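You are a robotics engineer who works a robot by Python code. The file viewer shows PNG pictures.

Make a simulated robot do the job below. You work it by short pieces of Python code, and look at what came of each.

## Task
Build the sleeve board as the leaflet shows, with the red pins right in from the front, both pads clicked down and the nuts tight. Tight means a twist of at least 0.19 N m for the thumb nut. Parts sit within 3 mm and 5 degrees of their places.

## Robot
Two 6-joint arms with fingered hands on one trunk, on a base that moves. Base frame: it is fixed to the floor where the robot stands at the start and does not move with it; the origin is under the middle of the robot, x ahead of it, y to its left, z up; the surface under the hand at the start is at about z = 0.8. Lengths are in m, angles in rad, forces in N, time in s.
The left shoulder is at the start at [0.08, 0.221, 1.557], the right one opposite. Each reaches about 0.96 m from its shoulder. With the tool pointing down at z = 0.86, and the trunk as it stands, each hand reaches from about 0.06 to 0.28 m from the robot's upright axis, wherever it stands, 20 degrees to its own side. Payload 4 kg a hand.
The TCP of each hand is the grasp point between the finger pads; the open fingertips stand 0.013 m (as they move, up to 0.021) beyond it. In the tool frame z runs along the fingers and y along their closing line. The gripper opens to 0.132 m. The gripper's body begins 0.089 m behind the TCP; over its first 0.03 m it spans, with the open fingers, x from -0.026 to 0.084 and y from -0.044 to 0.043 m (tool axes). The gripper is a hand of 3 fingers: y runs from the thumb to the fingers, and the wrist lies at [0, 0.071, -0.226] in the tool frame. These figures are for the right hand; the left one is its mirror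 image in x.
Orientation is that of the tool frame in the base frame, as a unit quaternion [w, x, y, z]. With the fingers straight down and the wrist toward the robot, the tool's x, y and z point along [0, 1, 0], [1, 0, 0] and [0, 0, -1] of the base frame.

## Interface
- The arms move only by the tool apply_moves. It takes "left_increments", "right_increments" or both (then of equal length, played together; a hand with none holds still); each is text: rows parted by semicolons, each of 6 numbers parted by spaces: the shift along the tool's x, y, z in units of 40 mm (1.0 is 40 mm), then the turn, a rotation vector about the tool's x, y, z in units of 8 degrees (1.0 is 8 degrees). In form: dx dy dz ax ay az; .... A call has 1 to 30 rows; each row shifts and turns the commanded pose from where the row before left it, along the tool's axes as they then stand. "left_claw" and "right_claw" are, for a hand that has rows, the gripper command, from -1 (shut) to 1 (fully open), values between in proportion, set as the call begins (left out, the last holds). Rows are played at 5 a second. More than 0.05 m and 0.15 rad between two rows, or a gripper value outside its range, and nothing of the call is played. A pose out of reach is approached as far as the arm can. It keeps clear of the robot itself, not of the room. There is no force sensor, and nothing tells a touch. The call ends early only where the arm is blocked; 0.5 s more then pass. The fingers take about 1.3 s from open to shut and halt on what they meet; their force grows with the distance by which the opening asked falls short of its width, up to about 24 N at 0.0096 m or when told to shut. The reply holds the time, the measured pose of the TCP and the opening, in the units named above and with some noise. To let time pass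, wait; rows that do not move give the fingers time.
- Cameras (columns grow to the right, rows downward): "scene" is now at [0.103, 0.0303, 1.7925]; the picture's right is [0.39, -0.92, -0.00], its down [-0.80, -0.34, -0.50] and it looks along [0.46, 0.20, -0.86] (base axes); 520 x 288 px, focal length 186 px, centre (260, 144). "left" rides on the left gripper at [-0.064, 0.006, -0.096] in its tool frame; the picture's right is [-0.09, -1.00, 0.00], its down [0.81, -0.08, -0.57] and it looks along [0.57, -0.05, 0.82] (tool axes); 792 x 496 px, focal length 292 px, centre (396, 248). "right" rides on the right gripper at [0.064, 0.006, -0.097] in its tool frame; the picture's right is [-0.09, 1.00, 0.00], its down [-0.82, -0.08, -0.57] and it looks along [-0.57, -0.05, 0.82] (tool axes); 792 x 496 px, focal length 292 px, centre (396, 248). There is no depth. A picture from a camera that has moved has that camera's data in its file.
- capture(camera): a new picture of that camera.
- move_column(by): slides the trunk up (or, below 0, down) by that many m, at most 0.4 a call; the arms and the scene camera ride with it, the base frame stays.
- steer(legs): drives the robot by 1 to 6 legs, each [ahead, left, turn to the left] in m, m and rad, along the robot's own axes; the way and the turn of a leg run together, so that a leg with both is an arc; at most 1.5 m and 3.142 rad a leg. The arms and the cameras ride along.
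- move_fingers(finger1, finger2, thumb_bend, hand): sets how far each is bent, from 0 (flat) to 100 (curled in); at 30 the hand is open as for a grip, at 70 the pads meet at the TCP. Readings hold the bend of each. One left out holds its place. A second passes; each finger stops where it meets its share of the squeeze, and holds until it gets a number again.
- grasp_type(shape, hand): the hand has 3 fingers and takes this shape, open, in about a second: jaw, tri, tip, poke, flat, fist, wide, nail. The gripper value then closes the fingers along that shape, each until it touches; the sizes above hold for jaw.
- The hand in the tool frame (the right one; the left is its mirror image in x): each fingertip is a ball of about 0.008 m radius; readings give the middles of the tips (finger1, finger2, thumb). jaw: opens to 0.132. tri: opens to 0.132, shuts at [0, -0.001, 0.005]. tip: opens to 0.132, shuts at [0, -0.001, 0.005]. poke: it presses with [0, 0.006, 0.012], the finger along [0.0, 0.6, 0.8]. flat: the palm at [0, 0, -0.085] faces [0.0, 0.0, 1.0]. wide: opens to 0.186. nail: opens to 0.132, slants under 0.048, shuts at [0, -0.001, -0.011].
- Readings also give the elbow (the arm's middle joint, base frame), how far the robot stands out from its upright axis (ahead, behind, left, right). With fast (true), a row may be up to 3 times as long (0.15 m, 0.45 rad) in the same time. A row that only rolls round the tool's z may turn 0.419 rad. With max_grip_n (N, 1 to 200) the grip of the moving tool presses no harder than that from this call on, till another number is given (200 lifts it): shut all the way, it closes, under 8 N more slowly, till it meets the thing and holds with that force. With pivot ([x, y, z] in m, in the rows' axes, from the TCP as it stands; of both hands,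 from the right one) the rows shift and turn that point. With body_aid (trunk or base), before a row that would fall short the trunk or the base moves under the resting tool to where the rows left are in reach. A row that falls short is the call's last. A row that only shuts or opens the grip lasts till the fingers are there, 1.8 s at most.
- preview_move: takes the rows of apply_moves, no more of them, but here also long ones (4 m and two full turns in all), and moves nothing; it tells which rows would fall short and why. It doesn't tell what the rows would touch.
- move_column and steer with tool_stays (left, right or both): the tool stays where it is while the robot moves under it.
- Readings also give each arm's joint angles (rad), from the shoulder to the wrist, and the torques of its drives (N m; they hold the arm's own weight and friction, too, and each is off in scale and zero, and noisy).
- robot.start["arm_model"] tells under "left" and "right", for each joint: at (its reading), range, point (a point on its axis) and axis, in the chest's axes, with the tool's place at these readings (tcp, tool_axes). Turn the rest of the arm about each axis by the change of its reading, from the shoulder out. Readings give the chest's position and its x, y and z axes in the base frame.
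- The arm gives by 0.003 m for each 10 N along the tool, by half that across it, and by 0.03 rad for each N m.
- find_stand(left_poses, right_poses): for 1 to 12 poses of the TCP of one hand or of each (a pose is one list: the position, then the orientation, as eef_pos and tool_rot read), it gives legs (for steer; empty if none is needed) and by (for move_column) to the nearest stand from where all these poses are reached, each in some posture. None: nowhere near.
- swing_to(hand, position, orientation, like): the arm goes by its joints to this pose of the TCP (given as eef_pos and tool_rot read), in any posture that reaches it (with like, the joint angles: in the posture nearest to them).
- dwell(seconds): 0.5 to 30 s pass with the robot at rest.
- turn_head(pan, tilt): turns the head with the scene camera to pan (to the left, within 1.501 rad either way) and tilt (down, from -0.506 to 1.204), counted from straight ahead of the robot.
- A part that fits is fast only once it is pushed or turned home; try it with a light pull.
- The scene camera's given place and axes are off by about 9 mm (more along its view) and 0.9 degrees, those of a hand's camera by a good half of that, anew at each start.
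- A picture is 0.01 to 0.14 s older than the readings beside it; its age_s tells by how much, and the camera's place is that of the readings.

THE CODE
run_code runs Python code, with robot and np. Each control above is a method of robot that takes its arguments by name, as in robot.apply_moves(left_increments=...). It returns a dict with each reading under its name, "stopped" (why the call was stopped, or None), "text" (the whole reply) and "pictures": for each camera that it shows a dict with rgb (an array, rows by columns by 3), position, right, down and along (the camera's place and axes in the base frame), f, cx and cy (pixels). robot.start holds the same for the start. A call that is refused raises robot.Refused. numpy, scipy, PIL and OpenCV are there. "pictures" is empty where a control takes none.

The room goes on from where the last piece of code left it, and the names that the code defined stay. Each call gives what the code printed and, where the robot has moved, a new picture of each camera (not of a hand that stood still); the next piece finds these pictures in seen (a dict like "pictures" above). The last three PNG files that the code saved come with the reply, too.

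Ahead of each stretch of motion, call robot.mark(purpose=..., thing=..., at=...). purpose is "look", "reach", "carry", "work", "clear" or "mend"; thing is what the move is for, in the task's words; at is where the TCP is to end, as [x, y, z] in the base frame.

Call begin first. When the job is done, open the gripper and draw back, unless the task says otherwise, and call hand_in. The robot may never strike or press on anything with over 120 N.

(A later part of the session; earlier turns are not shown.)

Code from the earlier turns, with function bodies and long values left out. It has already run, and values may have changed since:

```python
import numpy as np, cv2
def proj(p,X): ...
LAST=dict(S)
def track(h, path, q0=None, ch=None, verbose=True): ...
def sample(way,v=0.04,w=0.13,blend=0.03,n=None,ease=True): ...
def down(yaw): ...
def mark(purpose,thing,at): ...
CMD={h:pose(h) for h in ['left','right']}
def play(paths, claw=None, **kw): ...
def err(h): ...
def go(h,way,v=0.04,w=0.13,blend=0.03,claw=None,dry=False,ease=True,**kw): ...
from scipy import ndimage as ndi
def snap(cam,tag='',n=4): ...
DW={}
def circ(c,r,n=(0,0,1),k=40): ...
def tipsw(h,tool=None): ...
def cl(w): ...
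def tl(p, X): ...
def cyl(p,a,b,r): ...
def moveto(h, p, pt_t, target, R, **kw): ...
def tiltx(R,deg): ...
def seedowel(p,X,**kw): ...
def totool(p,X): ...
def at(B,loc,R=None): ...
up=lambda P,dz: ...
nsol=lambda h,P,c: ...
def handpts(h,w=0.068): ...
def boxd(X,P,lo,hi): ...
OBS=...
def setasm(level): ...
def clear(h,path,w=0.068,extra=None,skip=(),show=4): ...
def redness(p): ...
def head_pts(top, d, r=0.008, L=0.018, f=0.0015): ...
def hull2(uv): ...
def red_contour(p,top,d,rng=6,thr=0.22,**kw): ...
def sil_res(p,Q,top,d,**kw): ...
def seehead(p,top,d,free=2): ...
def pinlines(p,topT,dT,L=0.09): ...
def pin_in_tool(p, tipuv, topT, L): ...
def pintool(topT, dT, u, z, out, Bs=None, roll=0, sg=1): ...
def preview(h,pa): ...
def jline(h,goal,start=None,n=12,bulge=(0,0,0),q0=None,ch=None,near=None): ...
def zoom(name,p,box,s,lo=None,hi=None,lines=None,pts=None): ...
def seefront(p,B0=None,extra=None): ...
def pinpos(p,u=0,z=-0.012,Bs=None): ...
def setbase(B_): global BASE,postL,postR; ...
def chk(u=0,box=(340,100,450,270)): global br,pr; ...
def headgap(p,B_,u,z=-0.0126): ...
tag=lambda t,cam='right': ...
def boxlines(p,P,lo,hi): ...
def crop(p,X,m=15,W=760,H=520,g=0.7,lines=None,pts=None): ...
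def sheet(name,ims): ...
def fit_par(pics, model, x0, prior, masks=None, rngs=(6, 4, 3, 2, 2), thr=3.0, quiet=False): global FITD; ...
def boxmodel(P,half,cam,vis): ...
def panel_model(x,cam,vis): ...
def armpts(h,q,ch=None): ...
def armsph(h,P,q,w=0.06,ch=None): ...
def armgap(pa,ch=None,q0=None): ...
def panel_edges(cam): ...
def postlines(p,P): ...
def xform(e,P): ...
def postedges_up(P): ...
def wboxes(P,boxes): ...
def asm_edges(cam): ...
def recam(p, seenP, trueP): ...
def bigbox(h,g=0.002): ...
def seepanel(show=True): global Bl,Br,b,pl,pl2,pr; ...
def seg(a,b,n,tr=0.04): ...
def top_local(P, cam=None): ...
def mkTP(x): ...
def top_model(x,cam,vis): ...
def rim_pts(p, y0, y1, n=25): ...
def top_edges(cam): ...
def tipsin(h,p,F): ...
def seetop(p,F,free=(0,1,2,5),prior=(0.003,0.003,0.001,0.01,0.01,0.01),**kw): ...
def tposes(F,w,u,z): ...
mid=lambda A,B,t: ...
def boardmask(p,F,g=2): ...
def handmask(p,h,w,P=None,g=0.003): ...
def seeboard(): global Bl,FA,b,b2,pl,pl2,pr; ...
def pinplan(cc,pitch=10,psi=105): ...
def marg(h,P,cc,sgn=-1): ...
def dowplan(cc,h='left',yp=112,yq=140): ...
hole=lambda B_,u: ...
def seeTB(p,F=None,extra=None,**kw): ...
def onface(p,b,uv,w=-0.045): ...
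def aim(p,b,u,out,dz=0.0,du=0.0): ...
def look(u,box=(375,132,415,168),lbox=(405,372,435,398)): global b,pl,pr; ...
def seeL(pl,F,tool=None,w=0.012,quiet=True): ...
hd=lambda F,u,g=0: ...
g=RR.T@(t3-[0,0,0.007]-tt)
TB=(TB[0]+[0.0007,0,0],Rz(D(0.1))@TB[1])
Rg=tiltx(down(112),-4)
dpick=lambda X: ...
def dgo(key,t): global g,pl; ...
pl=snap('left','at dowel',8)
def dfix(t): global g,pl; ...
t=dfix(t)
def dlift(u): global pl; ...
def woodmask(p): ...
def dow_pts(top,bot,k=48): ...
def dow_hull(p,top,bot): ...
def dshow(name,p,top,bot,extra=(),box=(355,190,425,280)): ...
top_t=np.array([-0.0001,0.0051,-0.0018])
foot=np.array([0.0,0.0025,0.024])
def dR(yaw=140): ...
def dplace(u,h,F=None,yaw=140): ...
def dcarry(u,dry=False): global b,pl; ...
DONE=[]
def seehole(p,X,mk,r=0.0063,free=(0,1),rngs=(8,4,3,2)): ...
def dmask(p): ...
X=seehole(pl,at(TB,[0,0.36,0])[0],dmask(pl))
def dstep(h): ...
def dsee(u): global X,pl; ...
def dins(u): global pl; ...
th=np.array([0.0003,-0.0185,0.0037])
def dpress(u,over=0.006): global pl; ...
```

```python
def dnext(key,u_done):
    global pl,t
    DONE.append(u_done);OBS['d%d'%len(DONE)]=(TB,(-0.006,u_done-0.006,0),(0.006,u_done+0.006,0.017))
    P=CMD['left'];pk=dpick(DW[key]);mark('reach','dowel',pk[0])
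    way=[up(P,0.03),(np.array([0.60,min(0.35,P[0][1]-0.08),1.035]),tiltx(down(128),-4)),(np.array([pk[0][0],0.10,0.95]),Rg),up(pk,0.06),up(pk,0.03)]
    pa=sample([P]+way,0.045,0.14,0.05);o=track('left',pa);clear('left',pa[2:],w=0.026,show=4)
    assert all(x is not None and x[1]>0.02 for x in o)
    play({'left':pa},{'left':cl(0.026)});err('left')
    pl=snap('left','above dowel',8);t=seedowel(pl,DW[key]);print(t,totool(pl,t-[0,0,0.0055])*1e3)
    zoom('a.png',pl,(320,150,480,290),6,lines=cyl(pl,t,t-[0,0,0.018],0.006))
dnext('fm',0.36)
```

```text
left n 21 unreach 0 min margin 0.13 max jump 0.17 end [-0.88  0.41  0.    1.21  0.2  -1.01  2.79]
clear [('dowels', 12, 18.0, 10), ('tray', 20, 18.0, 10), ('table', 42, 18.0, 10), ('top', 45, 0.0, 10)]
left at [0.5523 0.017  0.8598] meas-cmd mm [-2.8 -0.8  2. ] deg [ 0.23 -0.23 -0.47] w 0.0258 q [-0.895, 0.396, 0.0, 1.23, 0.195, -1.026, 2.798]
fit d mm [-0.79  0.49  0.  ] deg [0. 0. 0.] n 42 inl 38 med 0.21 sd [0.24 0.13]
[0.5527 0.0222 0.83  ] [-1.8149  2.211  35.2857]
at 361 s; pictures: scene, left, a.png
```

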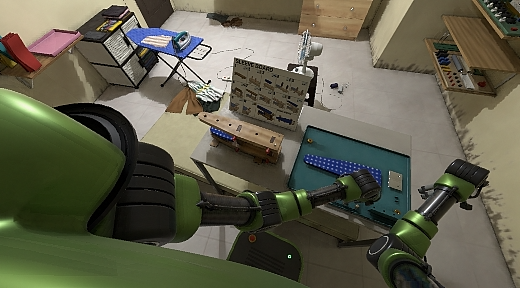

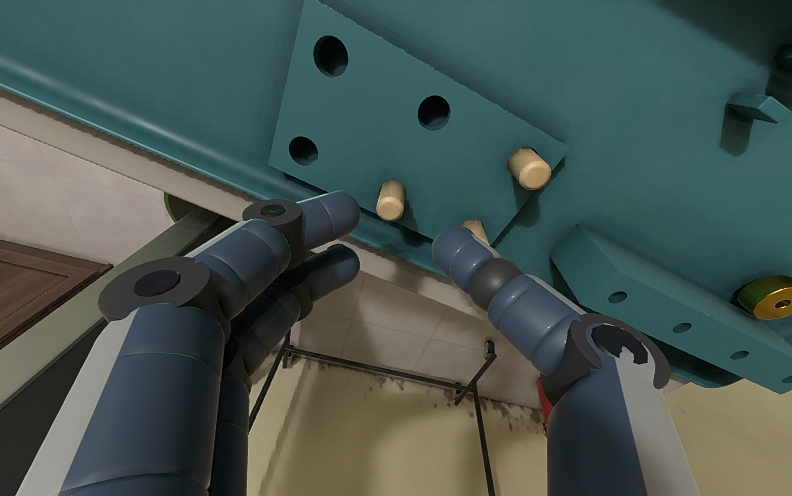

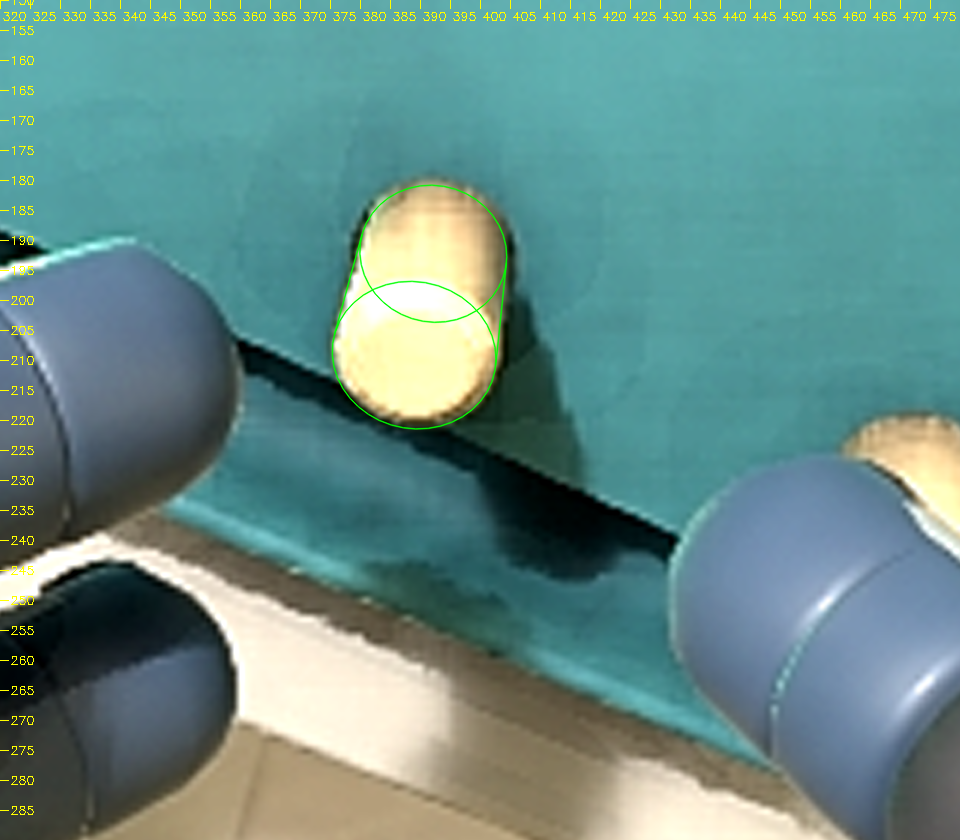

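```python
def dgo(t):
    global pl,g
    pk=dpick(t);Pn=moveto('left',pl,[0,0,0],pk[0],pk[1])
    go('left',[Pn],v=0.015)
    pl=snap('left','at dowel',8);t=seedowel(pl,t);g=totool(pl,t-[0,0,0.0055]);print('grip point in tool',(g*1e3).round(1))
    zoom('b.png',pl,(320,170,480,290),6,lines=cyl(pl,t,t-[0,0,0.018],0.006));return t
dok=lambda: abs(g[0])<0.0016 and abs(g[1]-0.004)<0.0021 and -0.0015<g[2]-0.0036<0.0013
t=dgo(t)
if dok(): dlift(0.29);dshow('a.png',pl,top_t,foot)
```

```text
left n 4 unreach 0 min margin 0.22 max jump 0.04 end [-0.88  0.41  0.    1.11  0.22 -0.92  2.77]
left at [0.5555 0.0179 0.8285] meas-cmd mm [-1.1 -1.   2.4] deg [-0.32 -0.01 -0.46] w 0.0257 q [-0.885, 0.401, 0.0, 1.134, 0.222, -0.93, 2.772]
fit d mm [ 1.19 -1.3   0.  ] deg [0. 0. 0.] n 45 inl 42 med 0.16 sd [0.21 0.11]
grip point in tool [0.5 3.1 4. ]
left w 0.0072 [[-0.012, 0.0094, 0.004], [0.0117, 0.0078, 0.0032], [-0.0001, -0.0101, 0.0032]] [70.0, 70.0, 68.0] t 363.2
left at [0.5549 0.0192 0.8663] meas-cmd mm [-1.8  0.3  0.2] deg [-0.34  0.22 -0.57] w 0.0057 q [-0.885, 0.391, 0.0, 1.262, 0.204, -1.045, 2.803]
[[-0.012, 0.0095, 0.0053], [0.0116, 0.0069, 0.0033], [0.0002, -0.0084, 0.003]]
at 365 s; pictures: scene, left, b.png, a.png
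```

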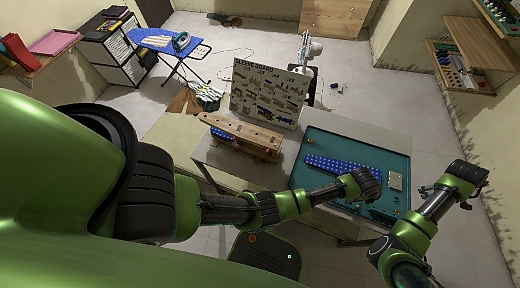

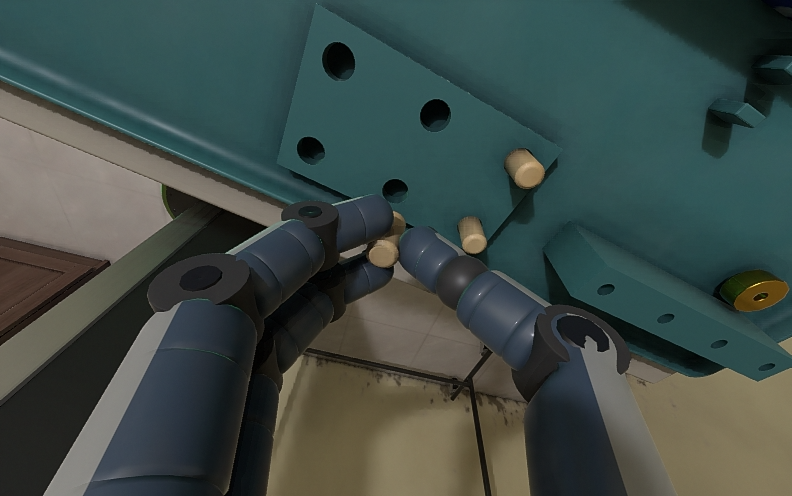

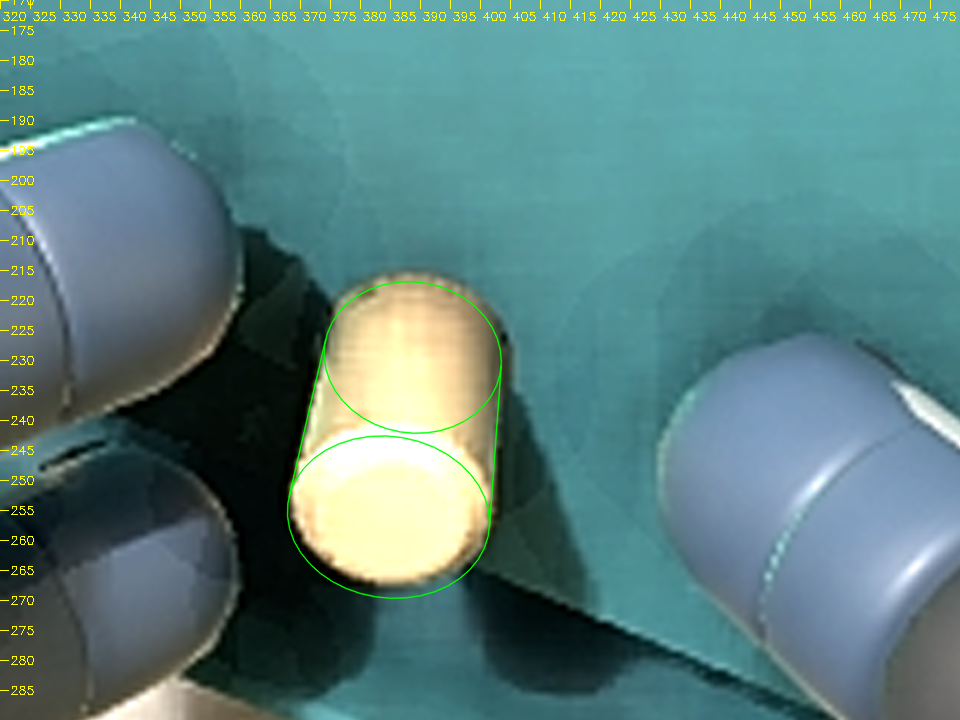

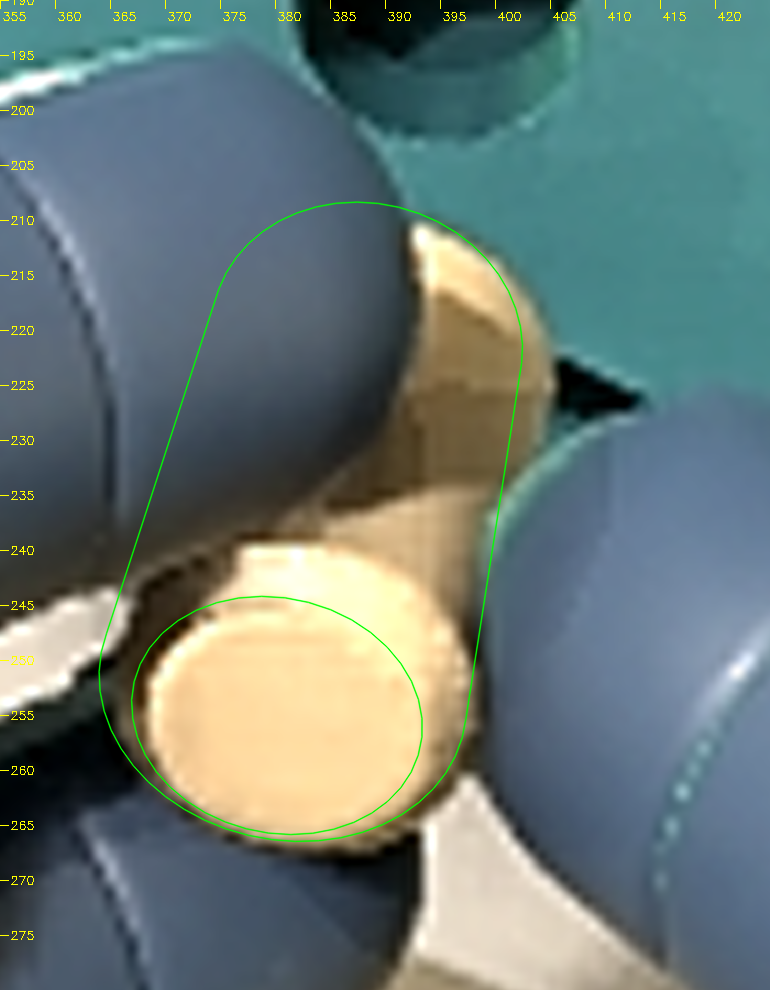

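```python
top_t=np.array([0.0,0.0045,-0.0018]);foot=np.array([0.0009,0.0014,0.024]);dshow('b.png',pl,top_t,foot)
def dcarry(u,dry=False):
    global pl,X
    G=dplace(u,0.007);G=(G[0]+[0.001,0,0],G[1]);R=G[1];P=CMD['left']
    m1=(np.array([0.58,0.12,0.95]),P[1]);m2=(np.array([0.61,0.33,1.04]),tiltx(down(128),-4));m3=(G[0]+[-0.004,-0.03,0.05],R)
    way=[m1,m2,m3,up(G,0.018),G]
    pa=sample([P]+way,0.045,0.14,0.06);o=track('left',pa);clear('left',pa[2:-3],w=0.012,extra=np.array([np.r_[foot-[0,0,0.005],0.007]]),show=4)
    assert all(x is not None and x[1]>0.02 for x in o)
    if dry: return
    play({'left':pa});err('left');X=at(TB,[0.001,u,0])[0];dsee(u)
dcarry(0.29)
```

```text
left n 19 unreach 0 min margin 0.15 max jump 0.14 end [ 0.56  0.35  0.    1.66  0.55 -1.75  2.05]
clear [('studs', 44, 7.5, 22), ('top', 55, 13.0, 22), ('ten1', 58, 12.0, 22), ('ten0', 66, 8.5, 22)]
left at [0.6573 0.7126 0.9782] meas-cmd mm [-0.9  0.8 -2.2] deg [-0.09  0.02 -0.36] w 0.0054 q [0.562, 0.339, 0.0, 1.679, 0.55, -1.758, 2.047]
fit d mm [ 0. -0.  0.] deg [0. 0. 0.] n 17 inl 8 med 0.7 sd [1.02 0.86]
hole vs model [1. 0. 0.] foot-hole [-0.4  0.8  5. ]
at 370 s; pictures: scene, left, b.png, a.png
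```

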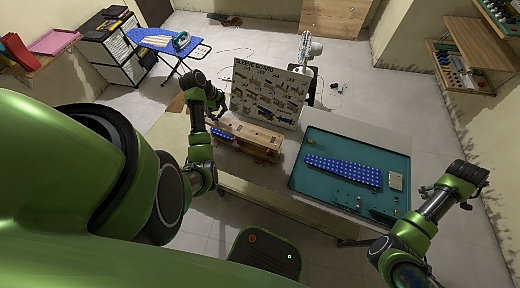

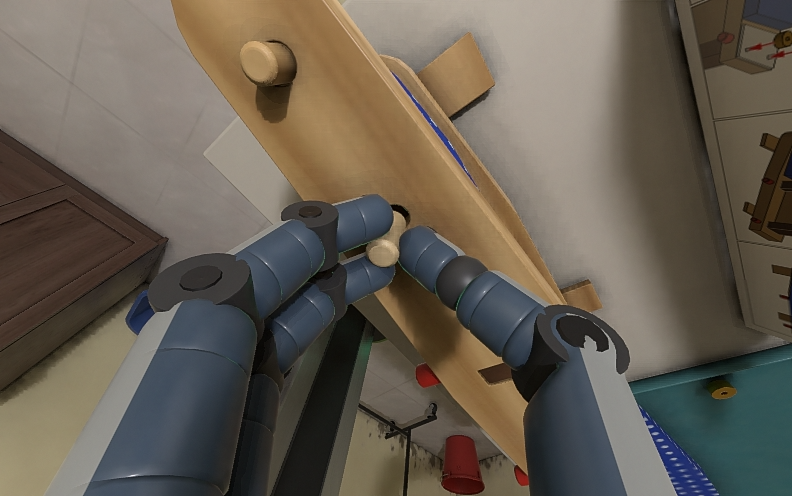

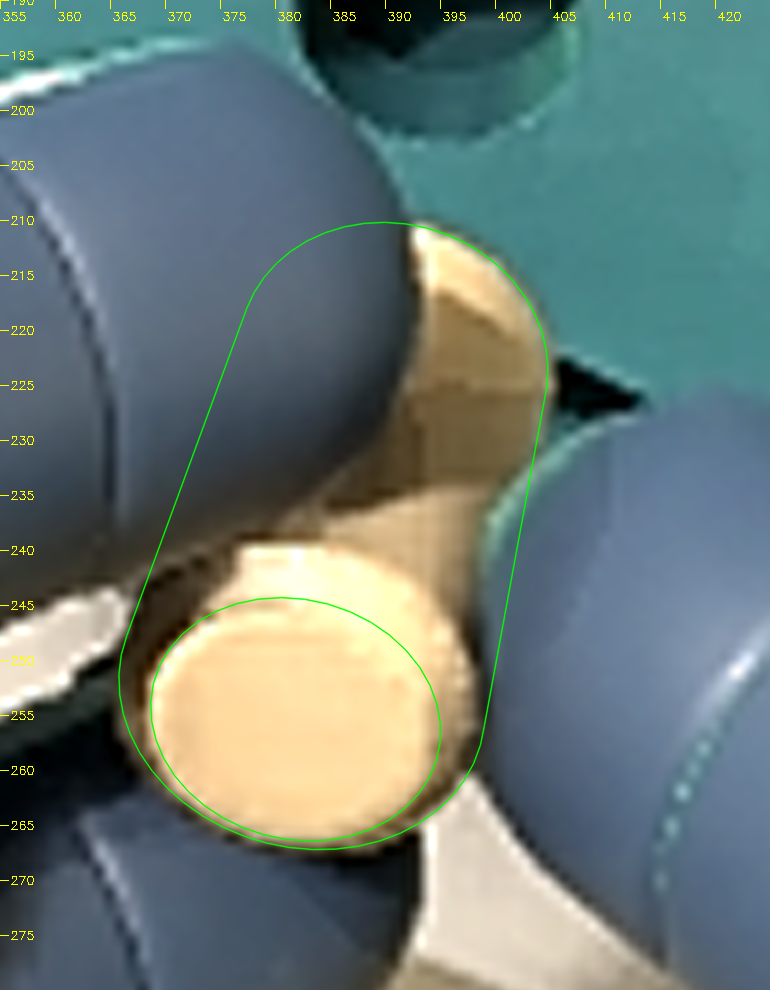

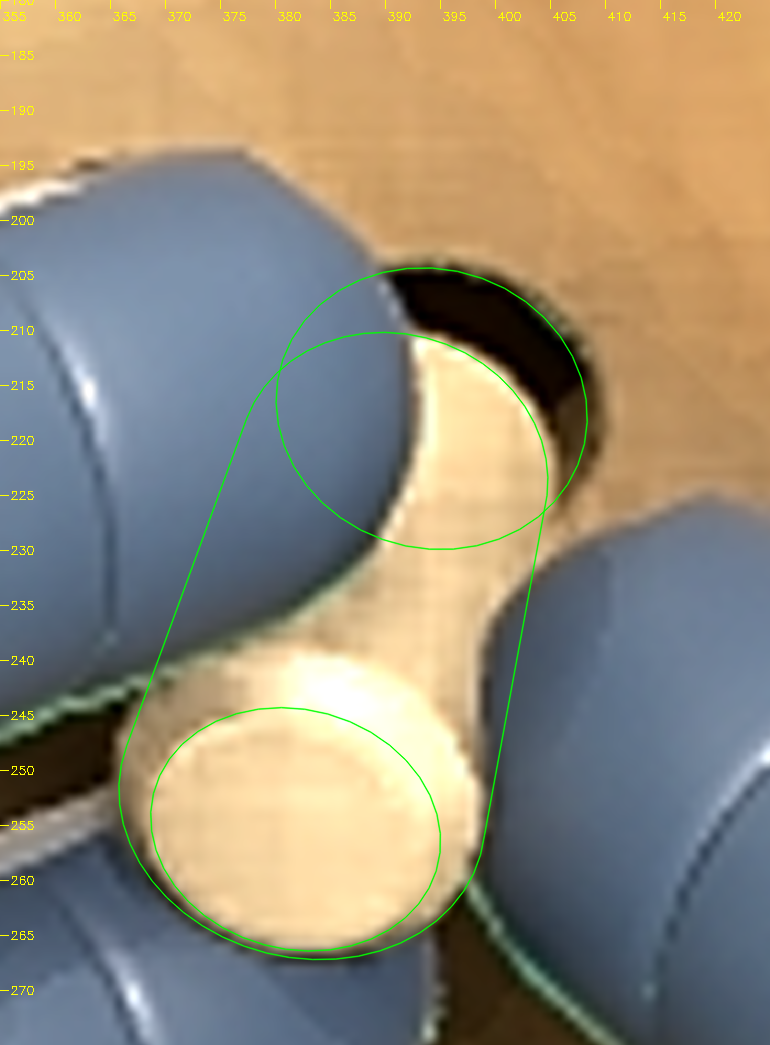

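```python
def seehole(p,X,mk,r=0.0063,rng=0.003,**kw):
    g=p['rgb'].astype(float).sum(2);best=None;ci=circ([0,0,0],r-0.0004,k=72);co=circ([0,0,0],r+0.0004,k=72);X=np.array(X,float)
    for st,rg in ((0.0004,rng),(0.0001,0.0005)):
        best=(-1e9,X)
        for dx in np.arange(-rg,rg+1e-9,st):
            for dy in np.arange(-rg,rg+1e-9,st):
                Y=X+[dx,dy,0];a=proj(p,Y+ci);b_=proj(p,Y+co);ok=~mk[b_[:,1].round().astype(int),b_[:,0].round().astype(int)]
                s=((ndi.map_coordinates(g,b_[:,::-1].T,order=1)-ndi.map_coordinates(g,a[:,::-1].T,order=1)).clip(0,150)*ok).sum()
                if s>best[0]: best=(s,Y)
        X=best[1]
    return X
X=seehole(pl,X,dmask(pl));print('hole vs model',((X-at(TB,[0,0.29,0])[0])*1e3).round(1),'foot-hole',((tl(pl,foot)-X)*1e3).round(1))
dshow('a.png',pl,top_t,foot,[proj(pl,circ(X,0.0063))],box=(355,180,425,275))
Y0=X+TB[1][:,1]*0.07
zoom('b.png',pl,(225,20,315,110),10,lines=cyl(pl,Y0,Y0+[0,0,0.016],0.006))
```

```text
hole vs model [ 1.6 -0.5  0. ] foot-hole [-1.   1.3  5. ]
at 370 s; pictures: a.png, b.png
```

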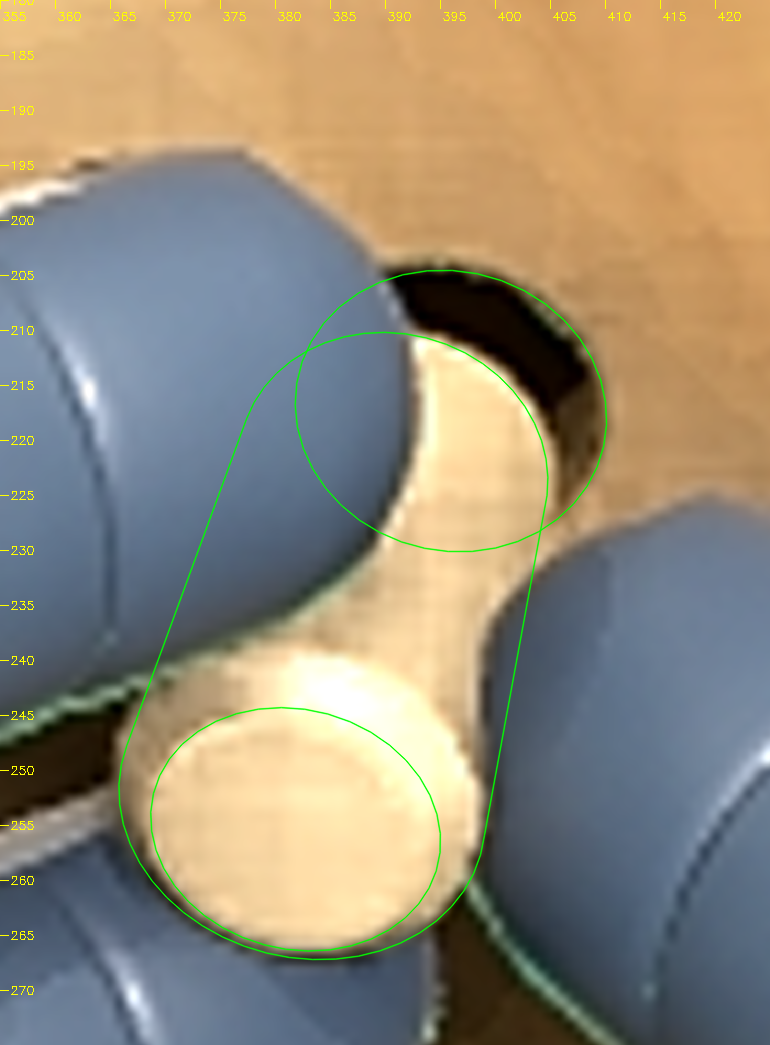

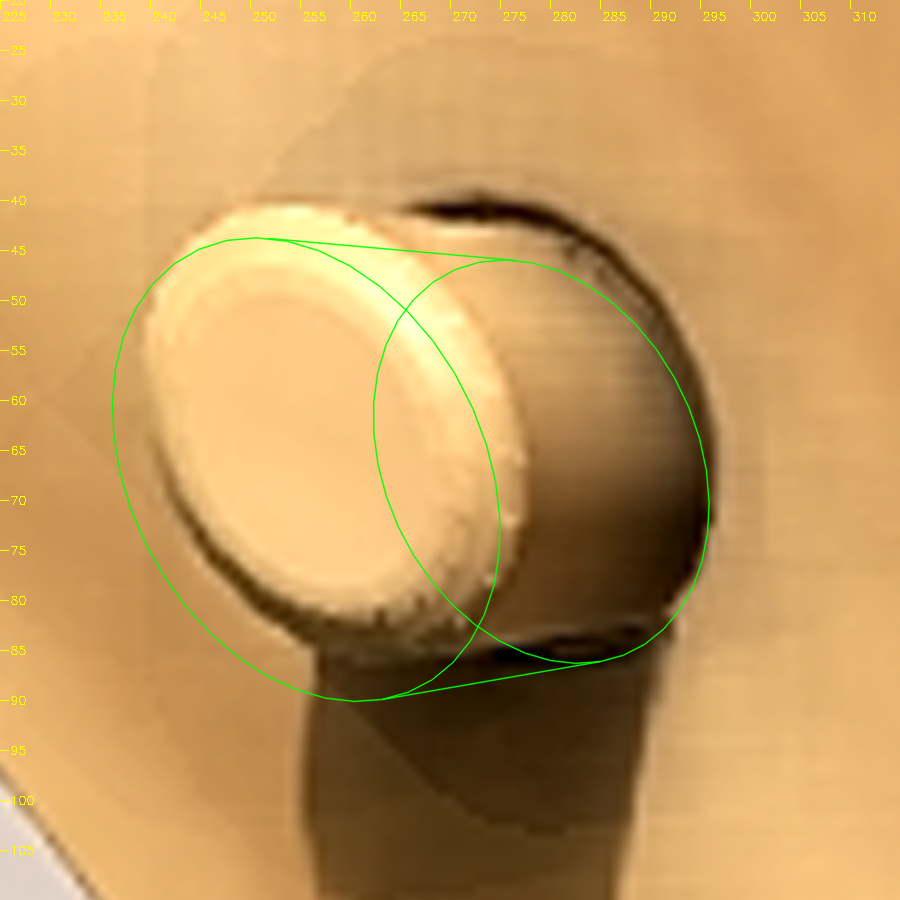

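```python
dstep(0.0022);dsee(0.29)
```

```text
left n 1 unreach 0 min margin 0.27 max jump 0.02 end [ 0.56  0.34  0.    1.66  0.55 -1.74  2.05]
left at [0.6602 0.7118 0.9754] meas-cmd mm [ 1.   1.2 -2.2] deg [-0.09  0.02 -0.36] w 0.0054 q [0.559, 0.339, 0.0, 1.672, 0.548, -1.749, 2.046]
hole vs model [2.8 0.1 0. ] foot-hole [ 0.4 -0.1  1.9]
at 370 s; pictures: scene, a.png
```

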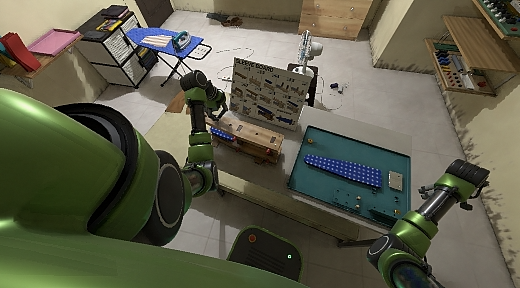

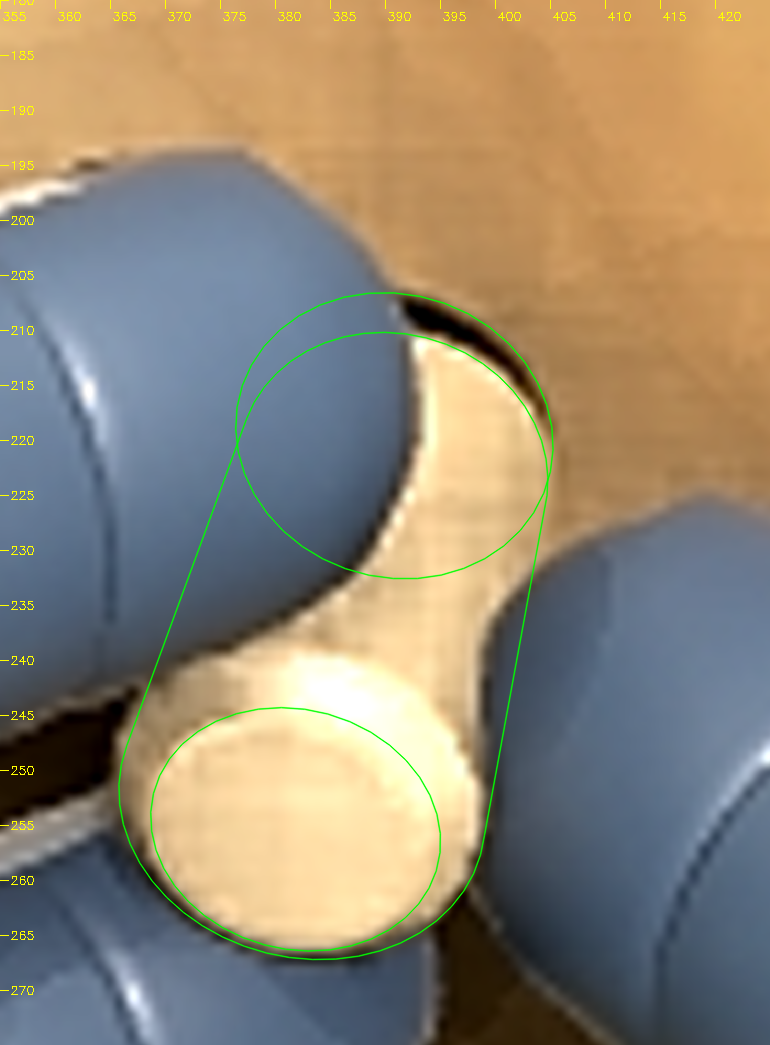

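```python
print(LAST['left_joint torques']);dins(0.29)
```

```text
[-1.03, 16.66, -1.57, 6.9, 0.2, -0.01, 0.07]
left n 4 unreach 0 min margin 0.27 max jump 0.01 end [ 0.56  0.33  0.    1.64  0.54 -1.71  2.04]
left at [0.66   0.7111 0.9647] meas-cmd mm [ 1.1  0.5 -1.2] deg [-0.09  0.02 -0.36] w 0.0053 q [0.559, 0.33, 0.0, 1.651, 0.546, -1.724, 2.03]
foot-hole [ 0.  -0.9 -8.7] [-0.2, 15.29, -1.56, 5.58, 0.13, 0.06, 0.0] [[-0.012, 0.0095, 0.0053], [0.0116, 0.0069, 0.0033], [-0.0001, -0.0089, 0.0019]]
at 371 s; pictures: scene, left, a.png
```

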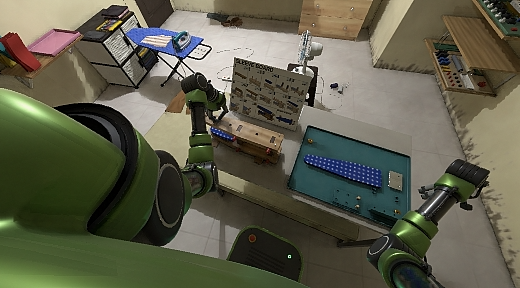

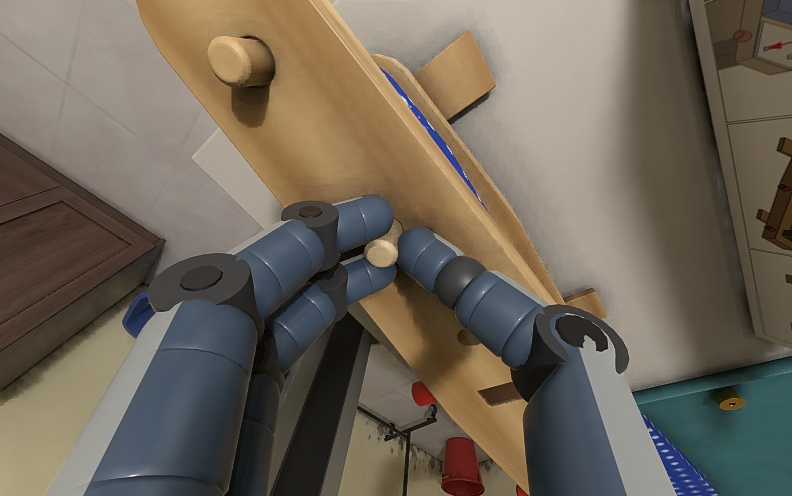

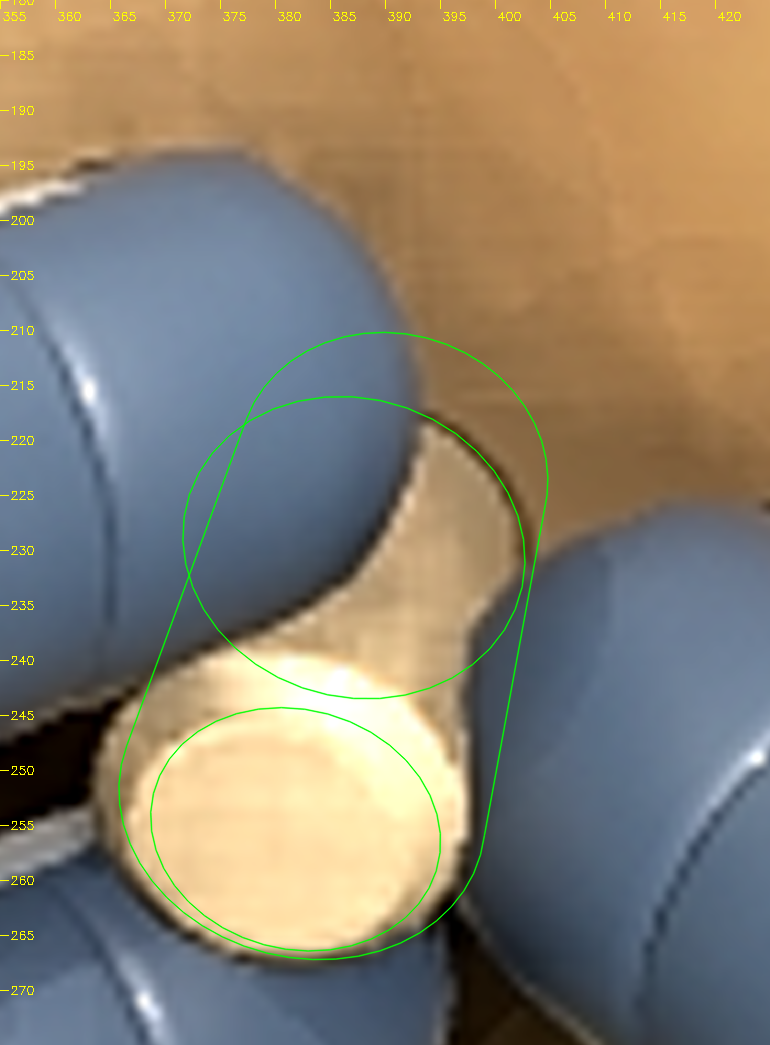

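```python
dpress(0.29,over=0.007)
Y0=X;zoom('a.png',pl,(400,180,490,270),10,lines=cyl(pl,Y0,Y0+[0,0,0.016],0.006))
```

```text
left at [0.6463 0.7273 0.9785] meas-cmd mm [4.2 1.9 3.2] deg [-0.2  -0.37 -0.38] w 0.019 q [0.604, 0.328, 0.0, 1.693, 0.567, -1.775, 2.014]
thumb over hole mm [ 0.7  2.3 23.6] [0.27, 11.15, -1.54, 3.56, -0.54, -0.45, 0.07]
at 375 s; pictures: scene, left, a.png
```

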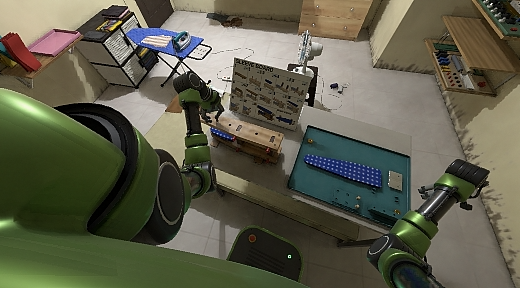

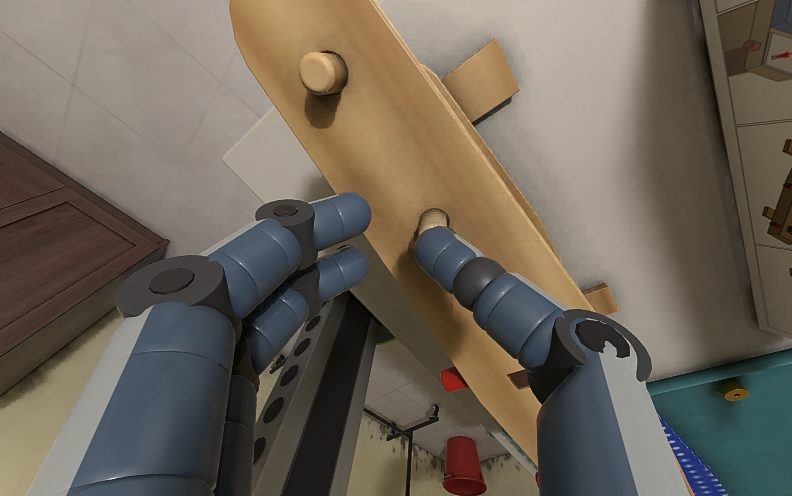

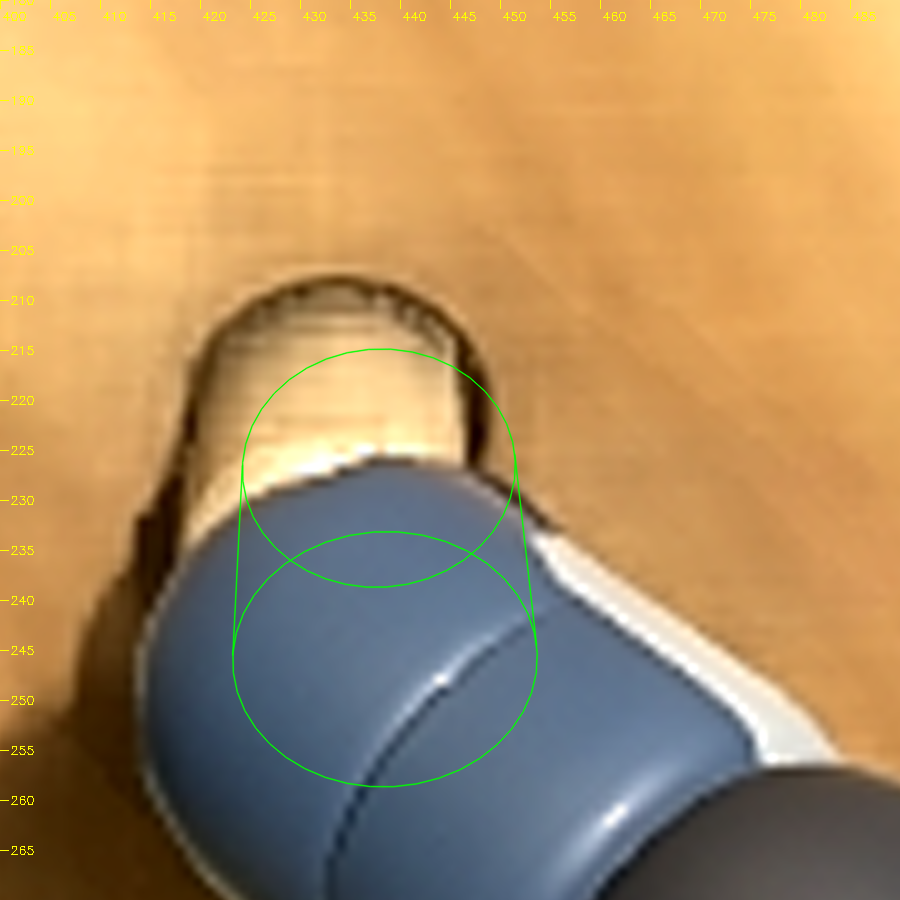

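```python
dnext('br',0.29)
```

```text
left n 20 unreach 0 min margin 0.16 max jump 0.20 end [-0.88  0.62  0.    0.85  0.23 -0.88  2.75]
clear [('dowels', 15, 17.0, 0), ('tray', 20, 17.0, 10), ('table', 42, 17.0, 10), ('studs', 44, 5.0, 10)]
left at [ 0.5932 -0.027   0.8596] meas-cmd mm [-3.2 -0.3  1.8] deg [-0.11 -0.15 -0.14] w 0.0272 q [-0.885, 0.6, 0.0, 0.906, 0.22, -0.906, 2.761]
fit d mm [-0.21  0.23  0.  ] deg [0. 0. 0.] n 44 inl 41 med 0.36 sd [0.23 0.15]
[ 0.5946 -0.0225  0.83  ] [-2.7805  1.5954 35.4676]
at 380 s; pictures: scene, left, a.png
```

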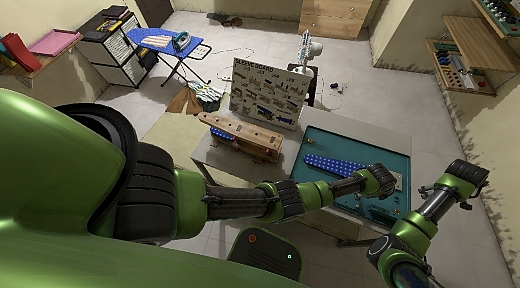

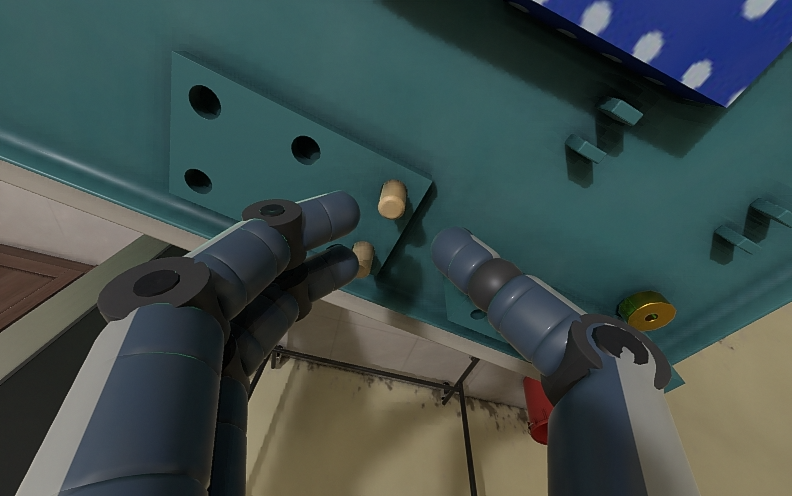

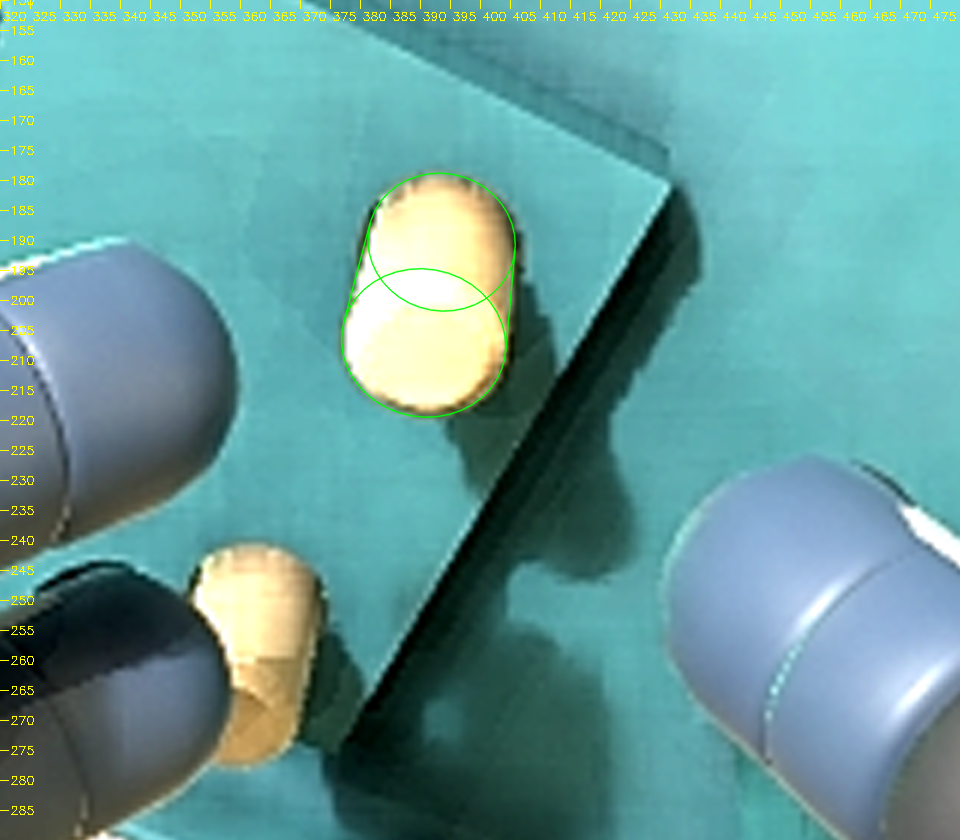

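```python
t=dgo(t)
if dok(): dlift(0.22);dshow('a.png',pl,top_t,foot)
```

```text
left n 4 unreach 0 min margin 0.26 max jump 0.07 end [-0.87  0.66  0.    0.69  0.26 -0.75  2.7 ]
left at [ 0.5967 -0.0258  0.8264] meas-cmd mm [-2.3 -0.   0.5] deg [-0.09 -0.04 -0.36] w 0.0272 q [-0.88, 0.634, 0.0, 0.75, 0.25, -0.791, 2.716]
fit d mm [ 1.35 -0.63  0.  ] deg [0. 0. 0.] n 48 inl 48 med 0.21 sd [0.18 0.11]
grip point in tool [0.1 2.3 2.4]
left w 0.0048 [[-0.0123, 0.0091, 0.006], [0.0118, 0.0092, 0.0048], [-0.0007, -0.0085, 0.0034]] [70.0, 70.0, 69.0] t 383.0
left at [ 0.5949 -0.0232  0.8665] meas-cmd mm [-4.1  2.6  0.6] deg [-0.2  -0.15 -0.47] w 0.0047 q [-0.881, 0.593, 0.0, 0.937, 0.22, -0.93, 2.761]
[[-0.0123, 0.0091, 0.006], [0.0118, 0.0092, 0.0048], [-0.0007, -0.0085, 0.0034]]
at 385 s; pictures: scene, left, b.png, a.png
```

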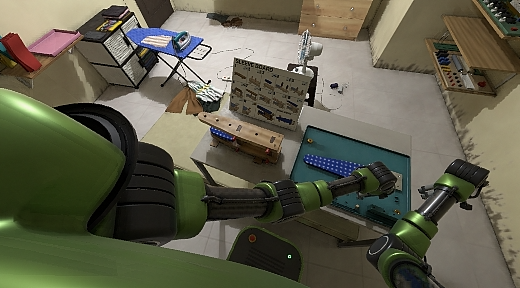

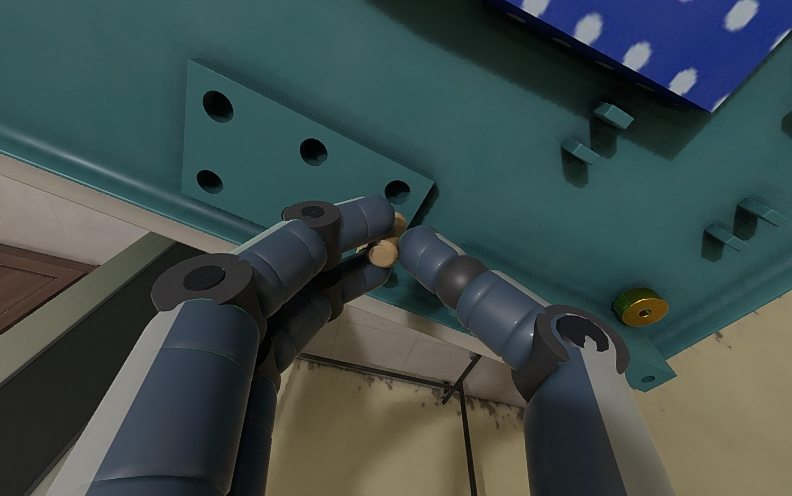

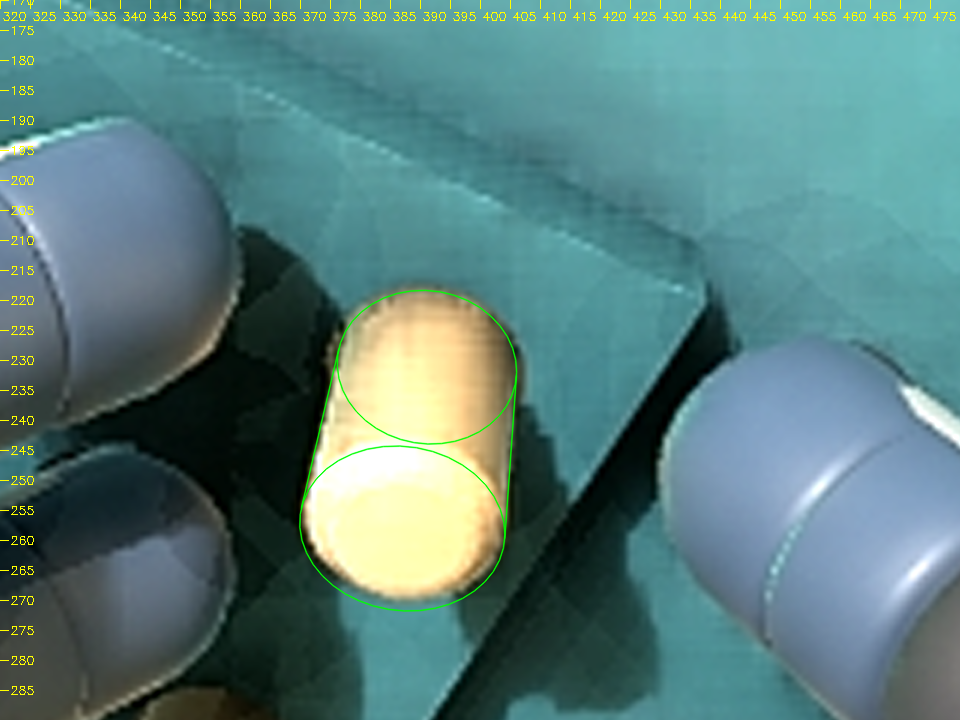

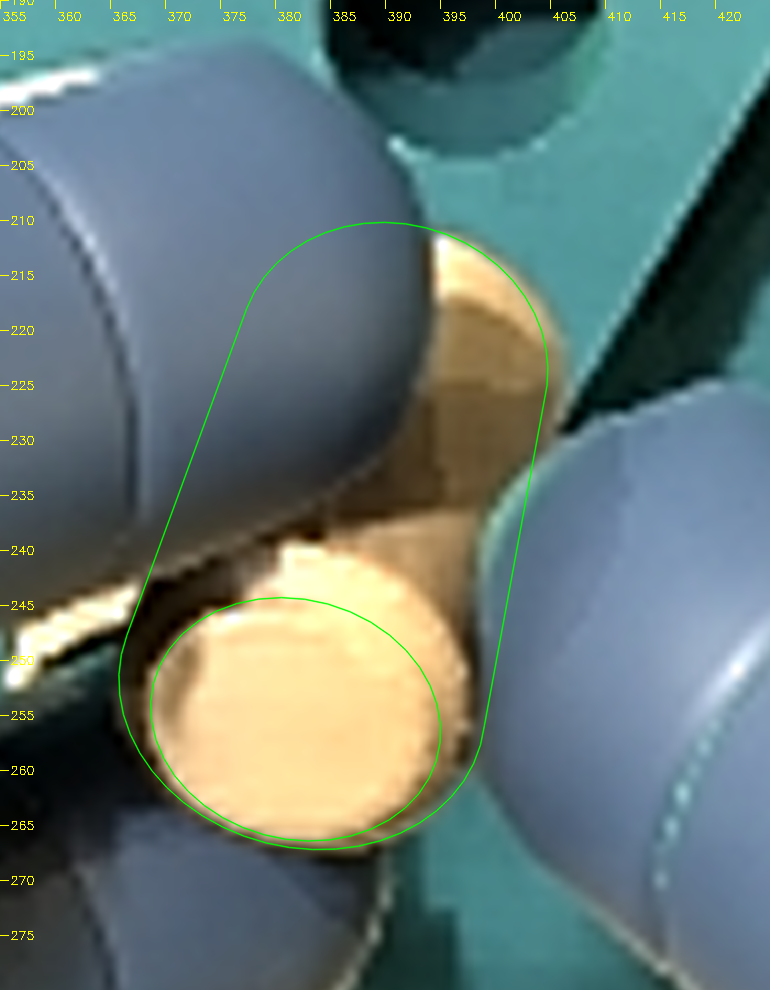

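```python
top_t=np.array([0.0,0.0046,-0.0018]);foot=np.array([0.0009,0.0008,0.024])
dcarry(0.22)
```

```text
left n 18 unreach 0 min margin 0.17 max jump 0.20 end [ 0.42  0.28  0.    1.77  0.49 -1.73  2.18]
clear [('studs', 43, 8.5, 22), ('top', 56, 12.0, 22), ('ten1', 59, 12.0, 22), ('ten0', 64, 9.0, 22)]
left at [0.6605 0.6433 0.9785] meas-cmd mm [ 1.3  1.5 -1.8] deg [-0.16 -0.15 -0.25] w 0.0047 q [0.417, 0.265, 0.0, 1.791, 0.485, -1.737, 2.178]
hole vs model [1.4 0.9 0. ] foot-hole [0.9 0.4 5.4]
at 389 s; pictures: scene, left, a.png
```

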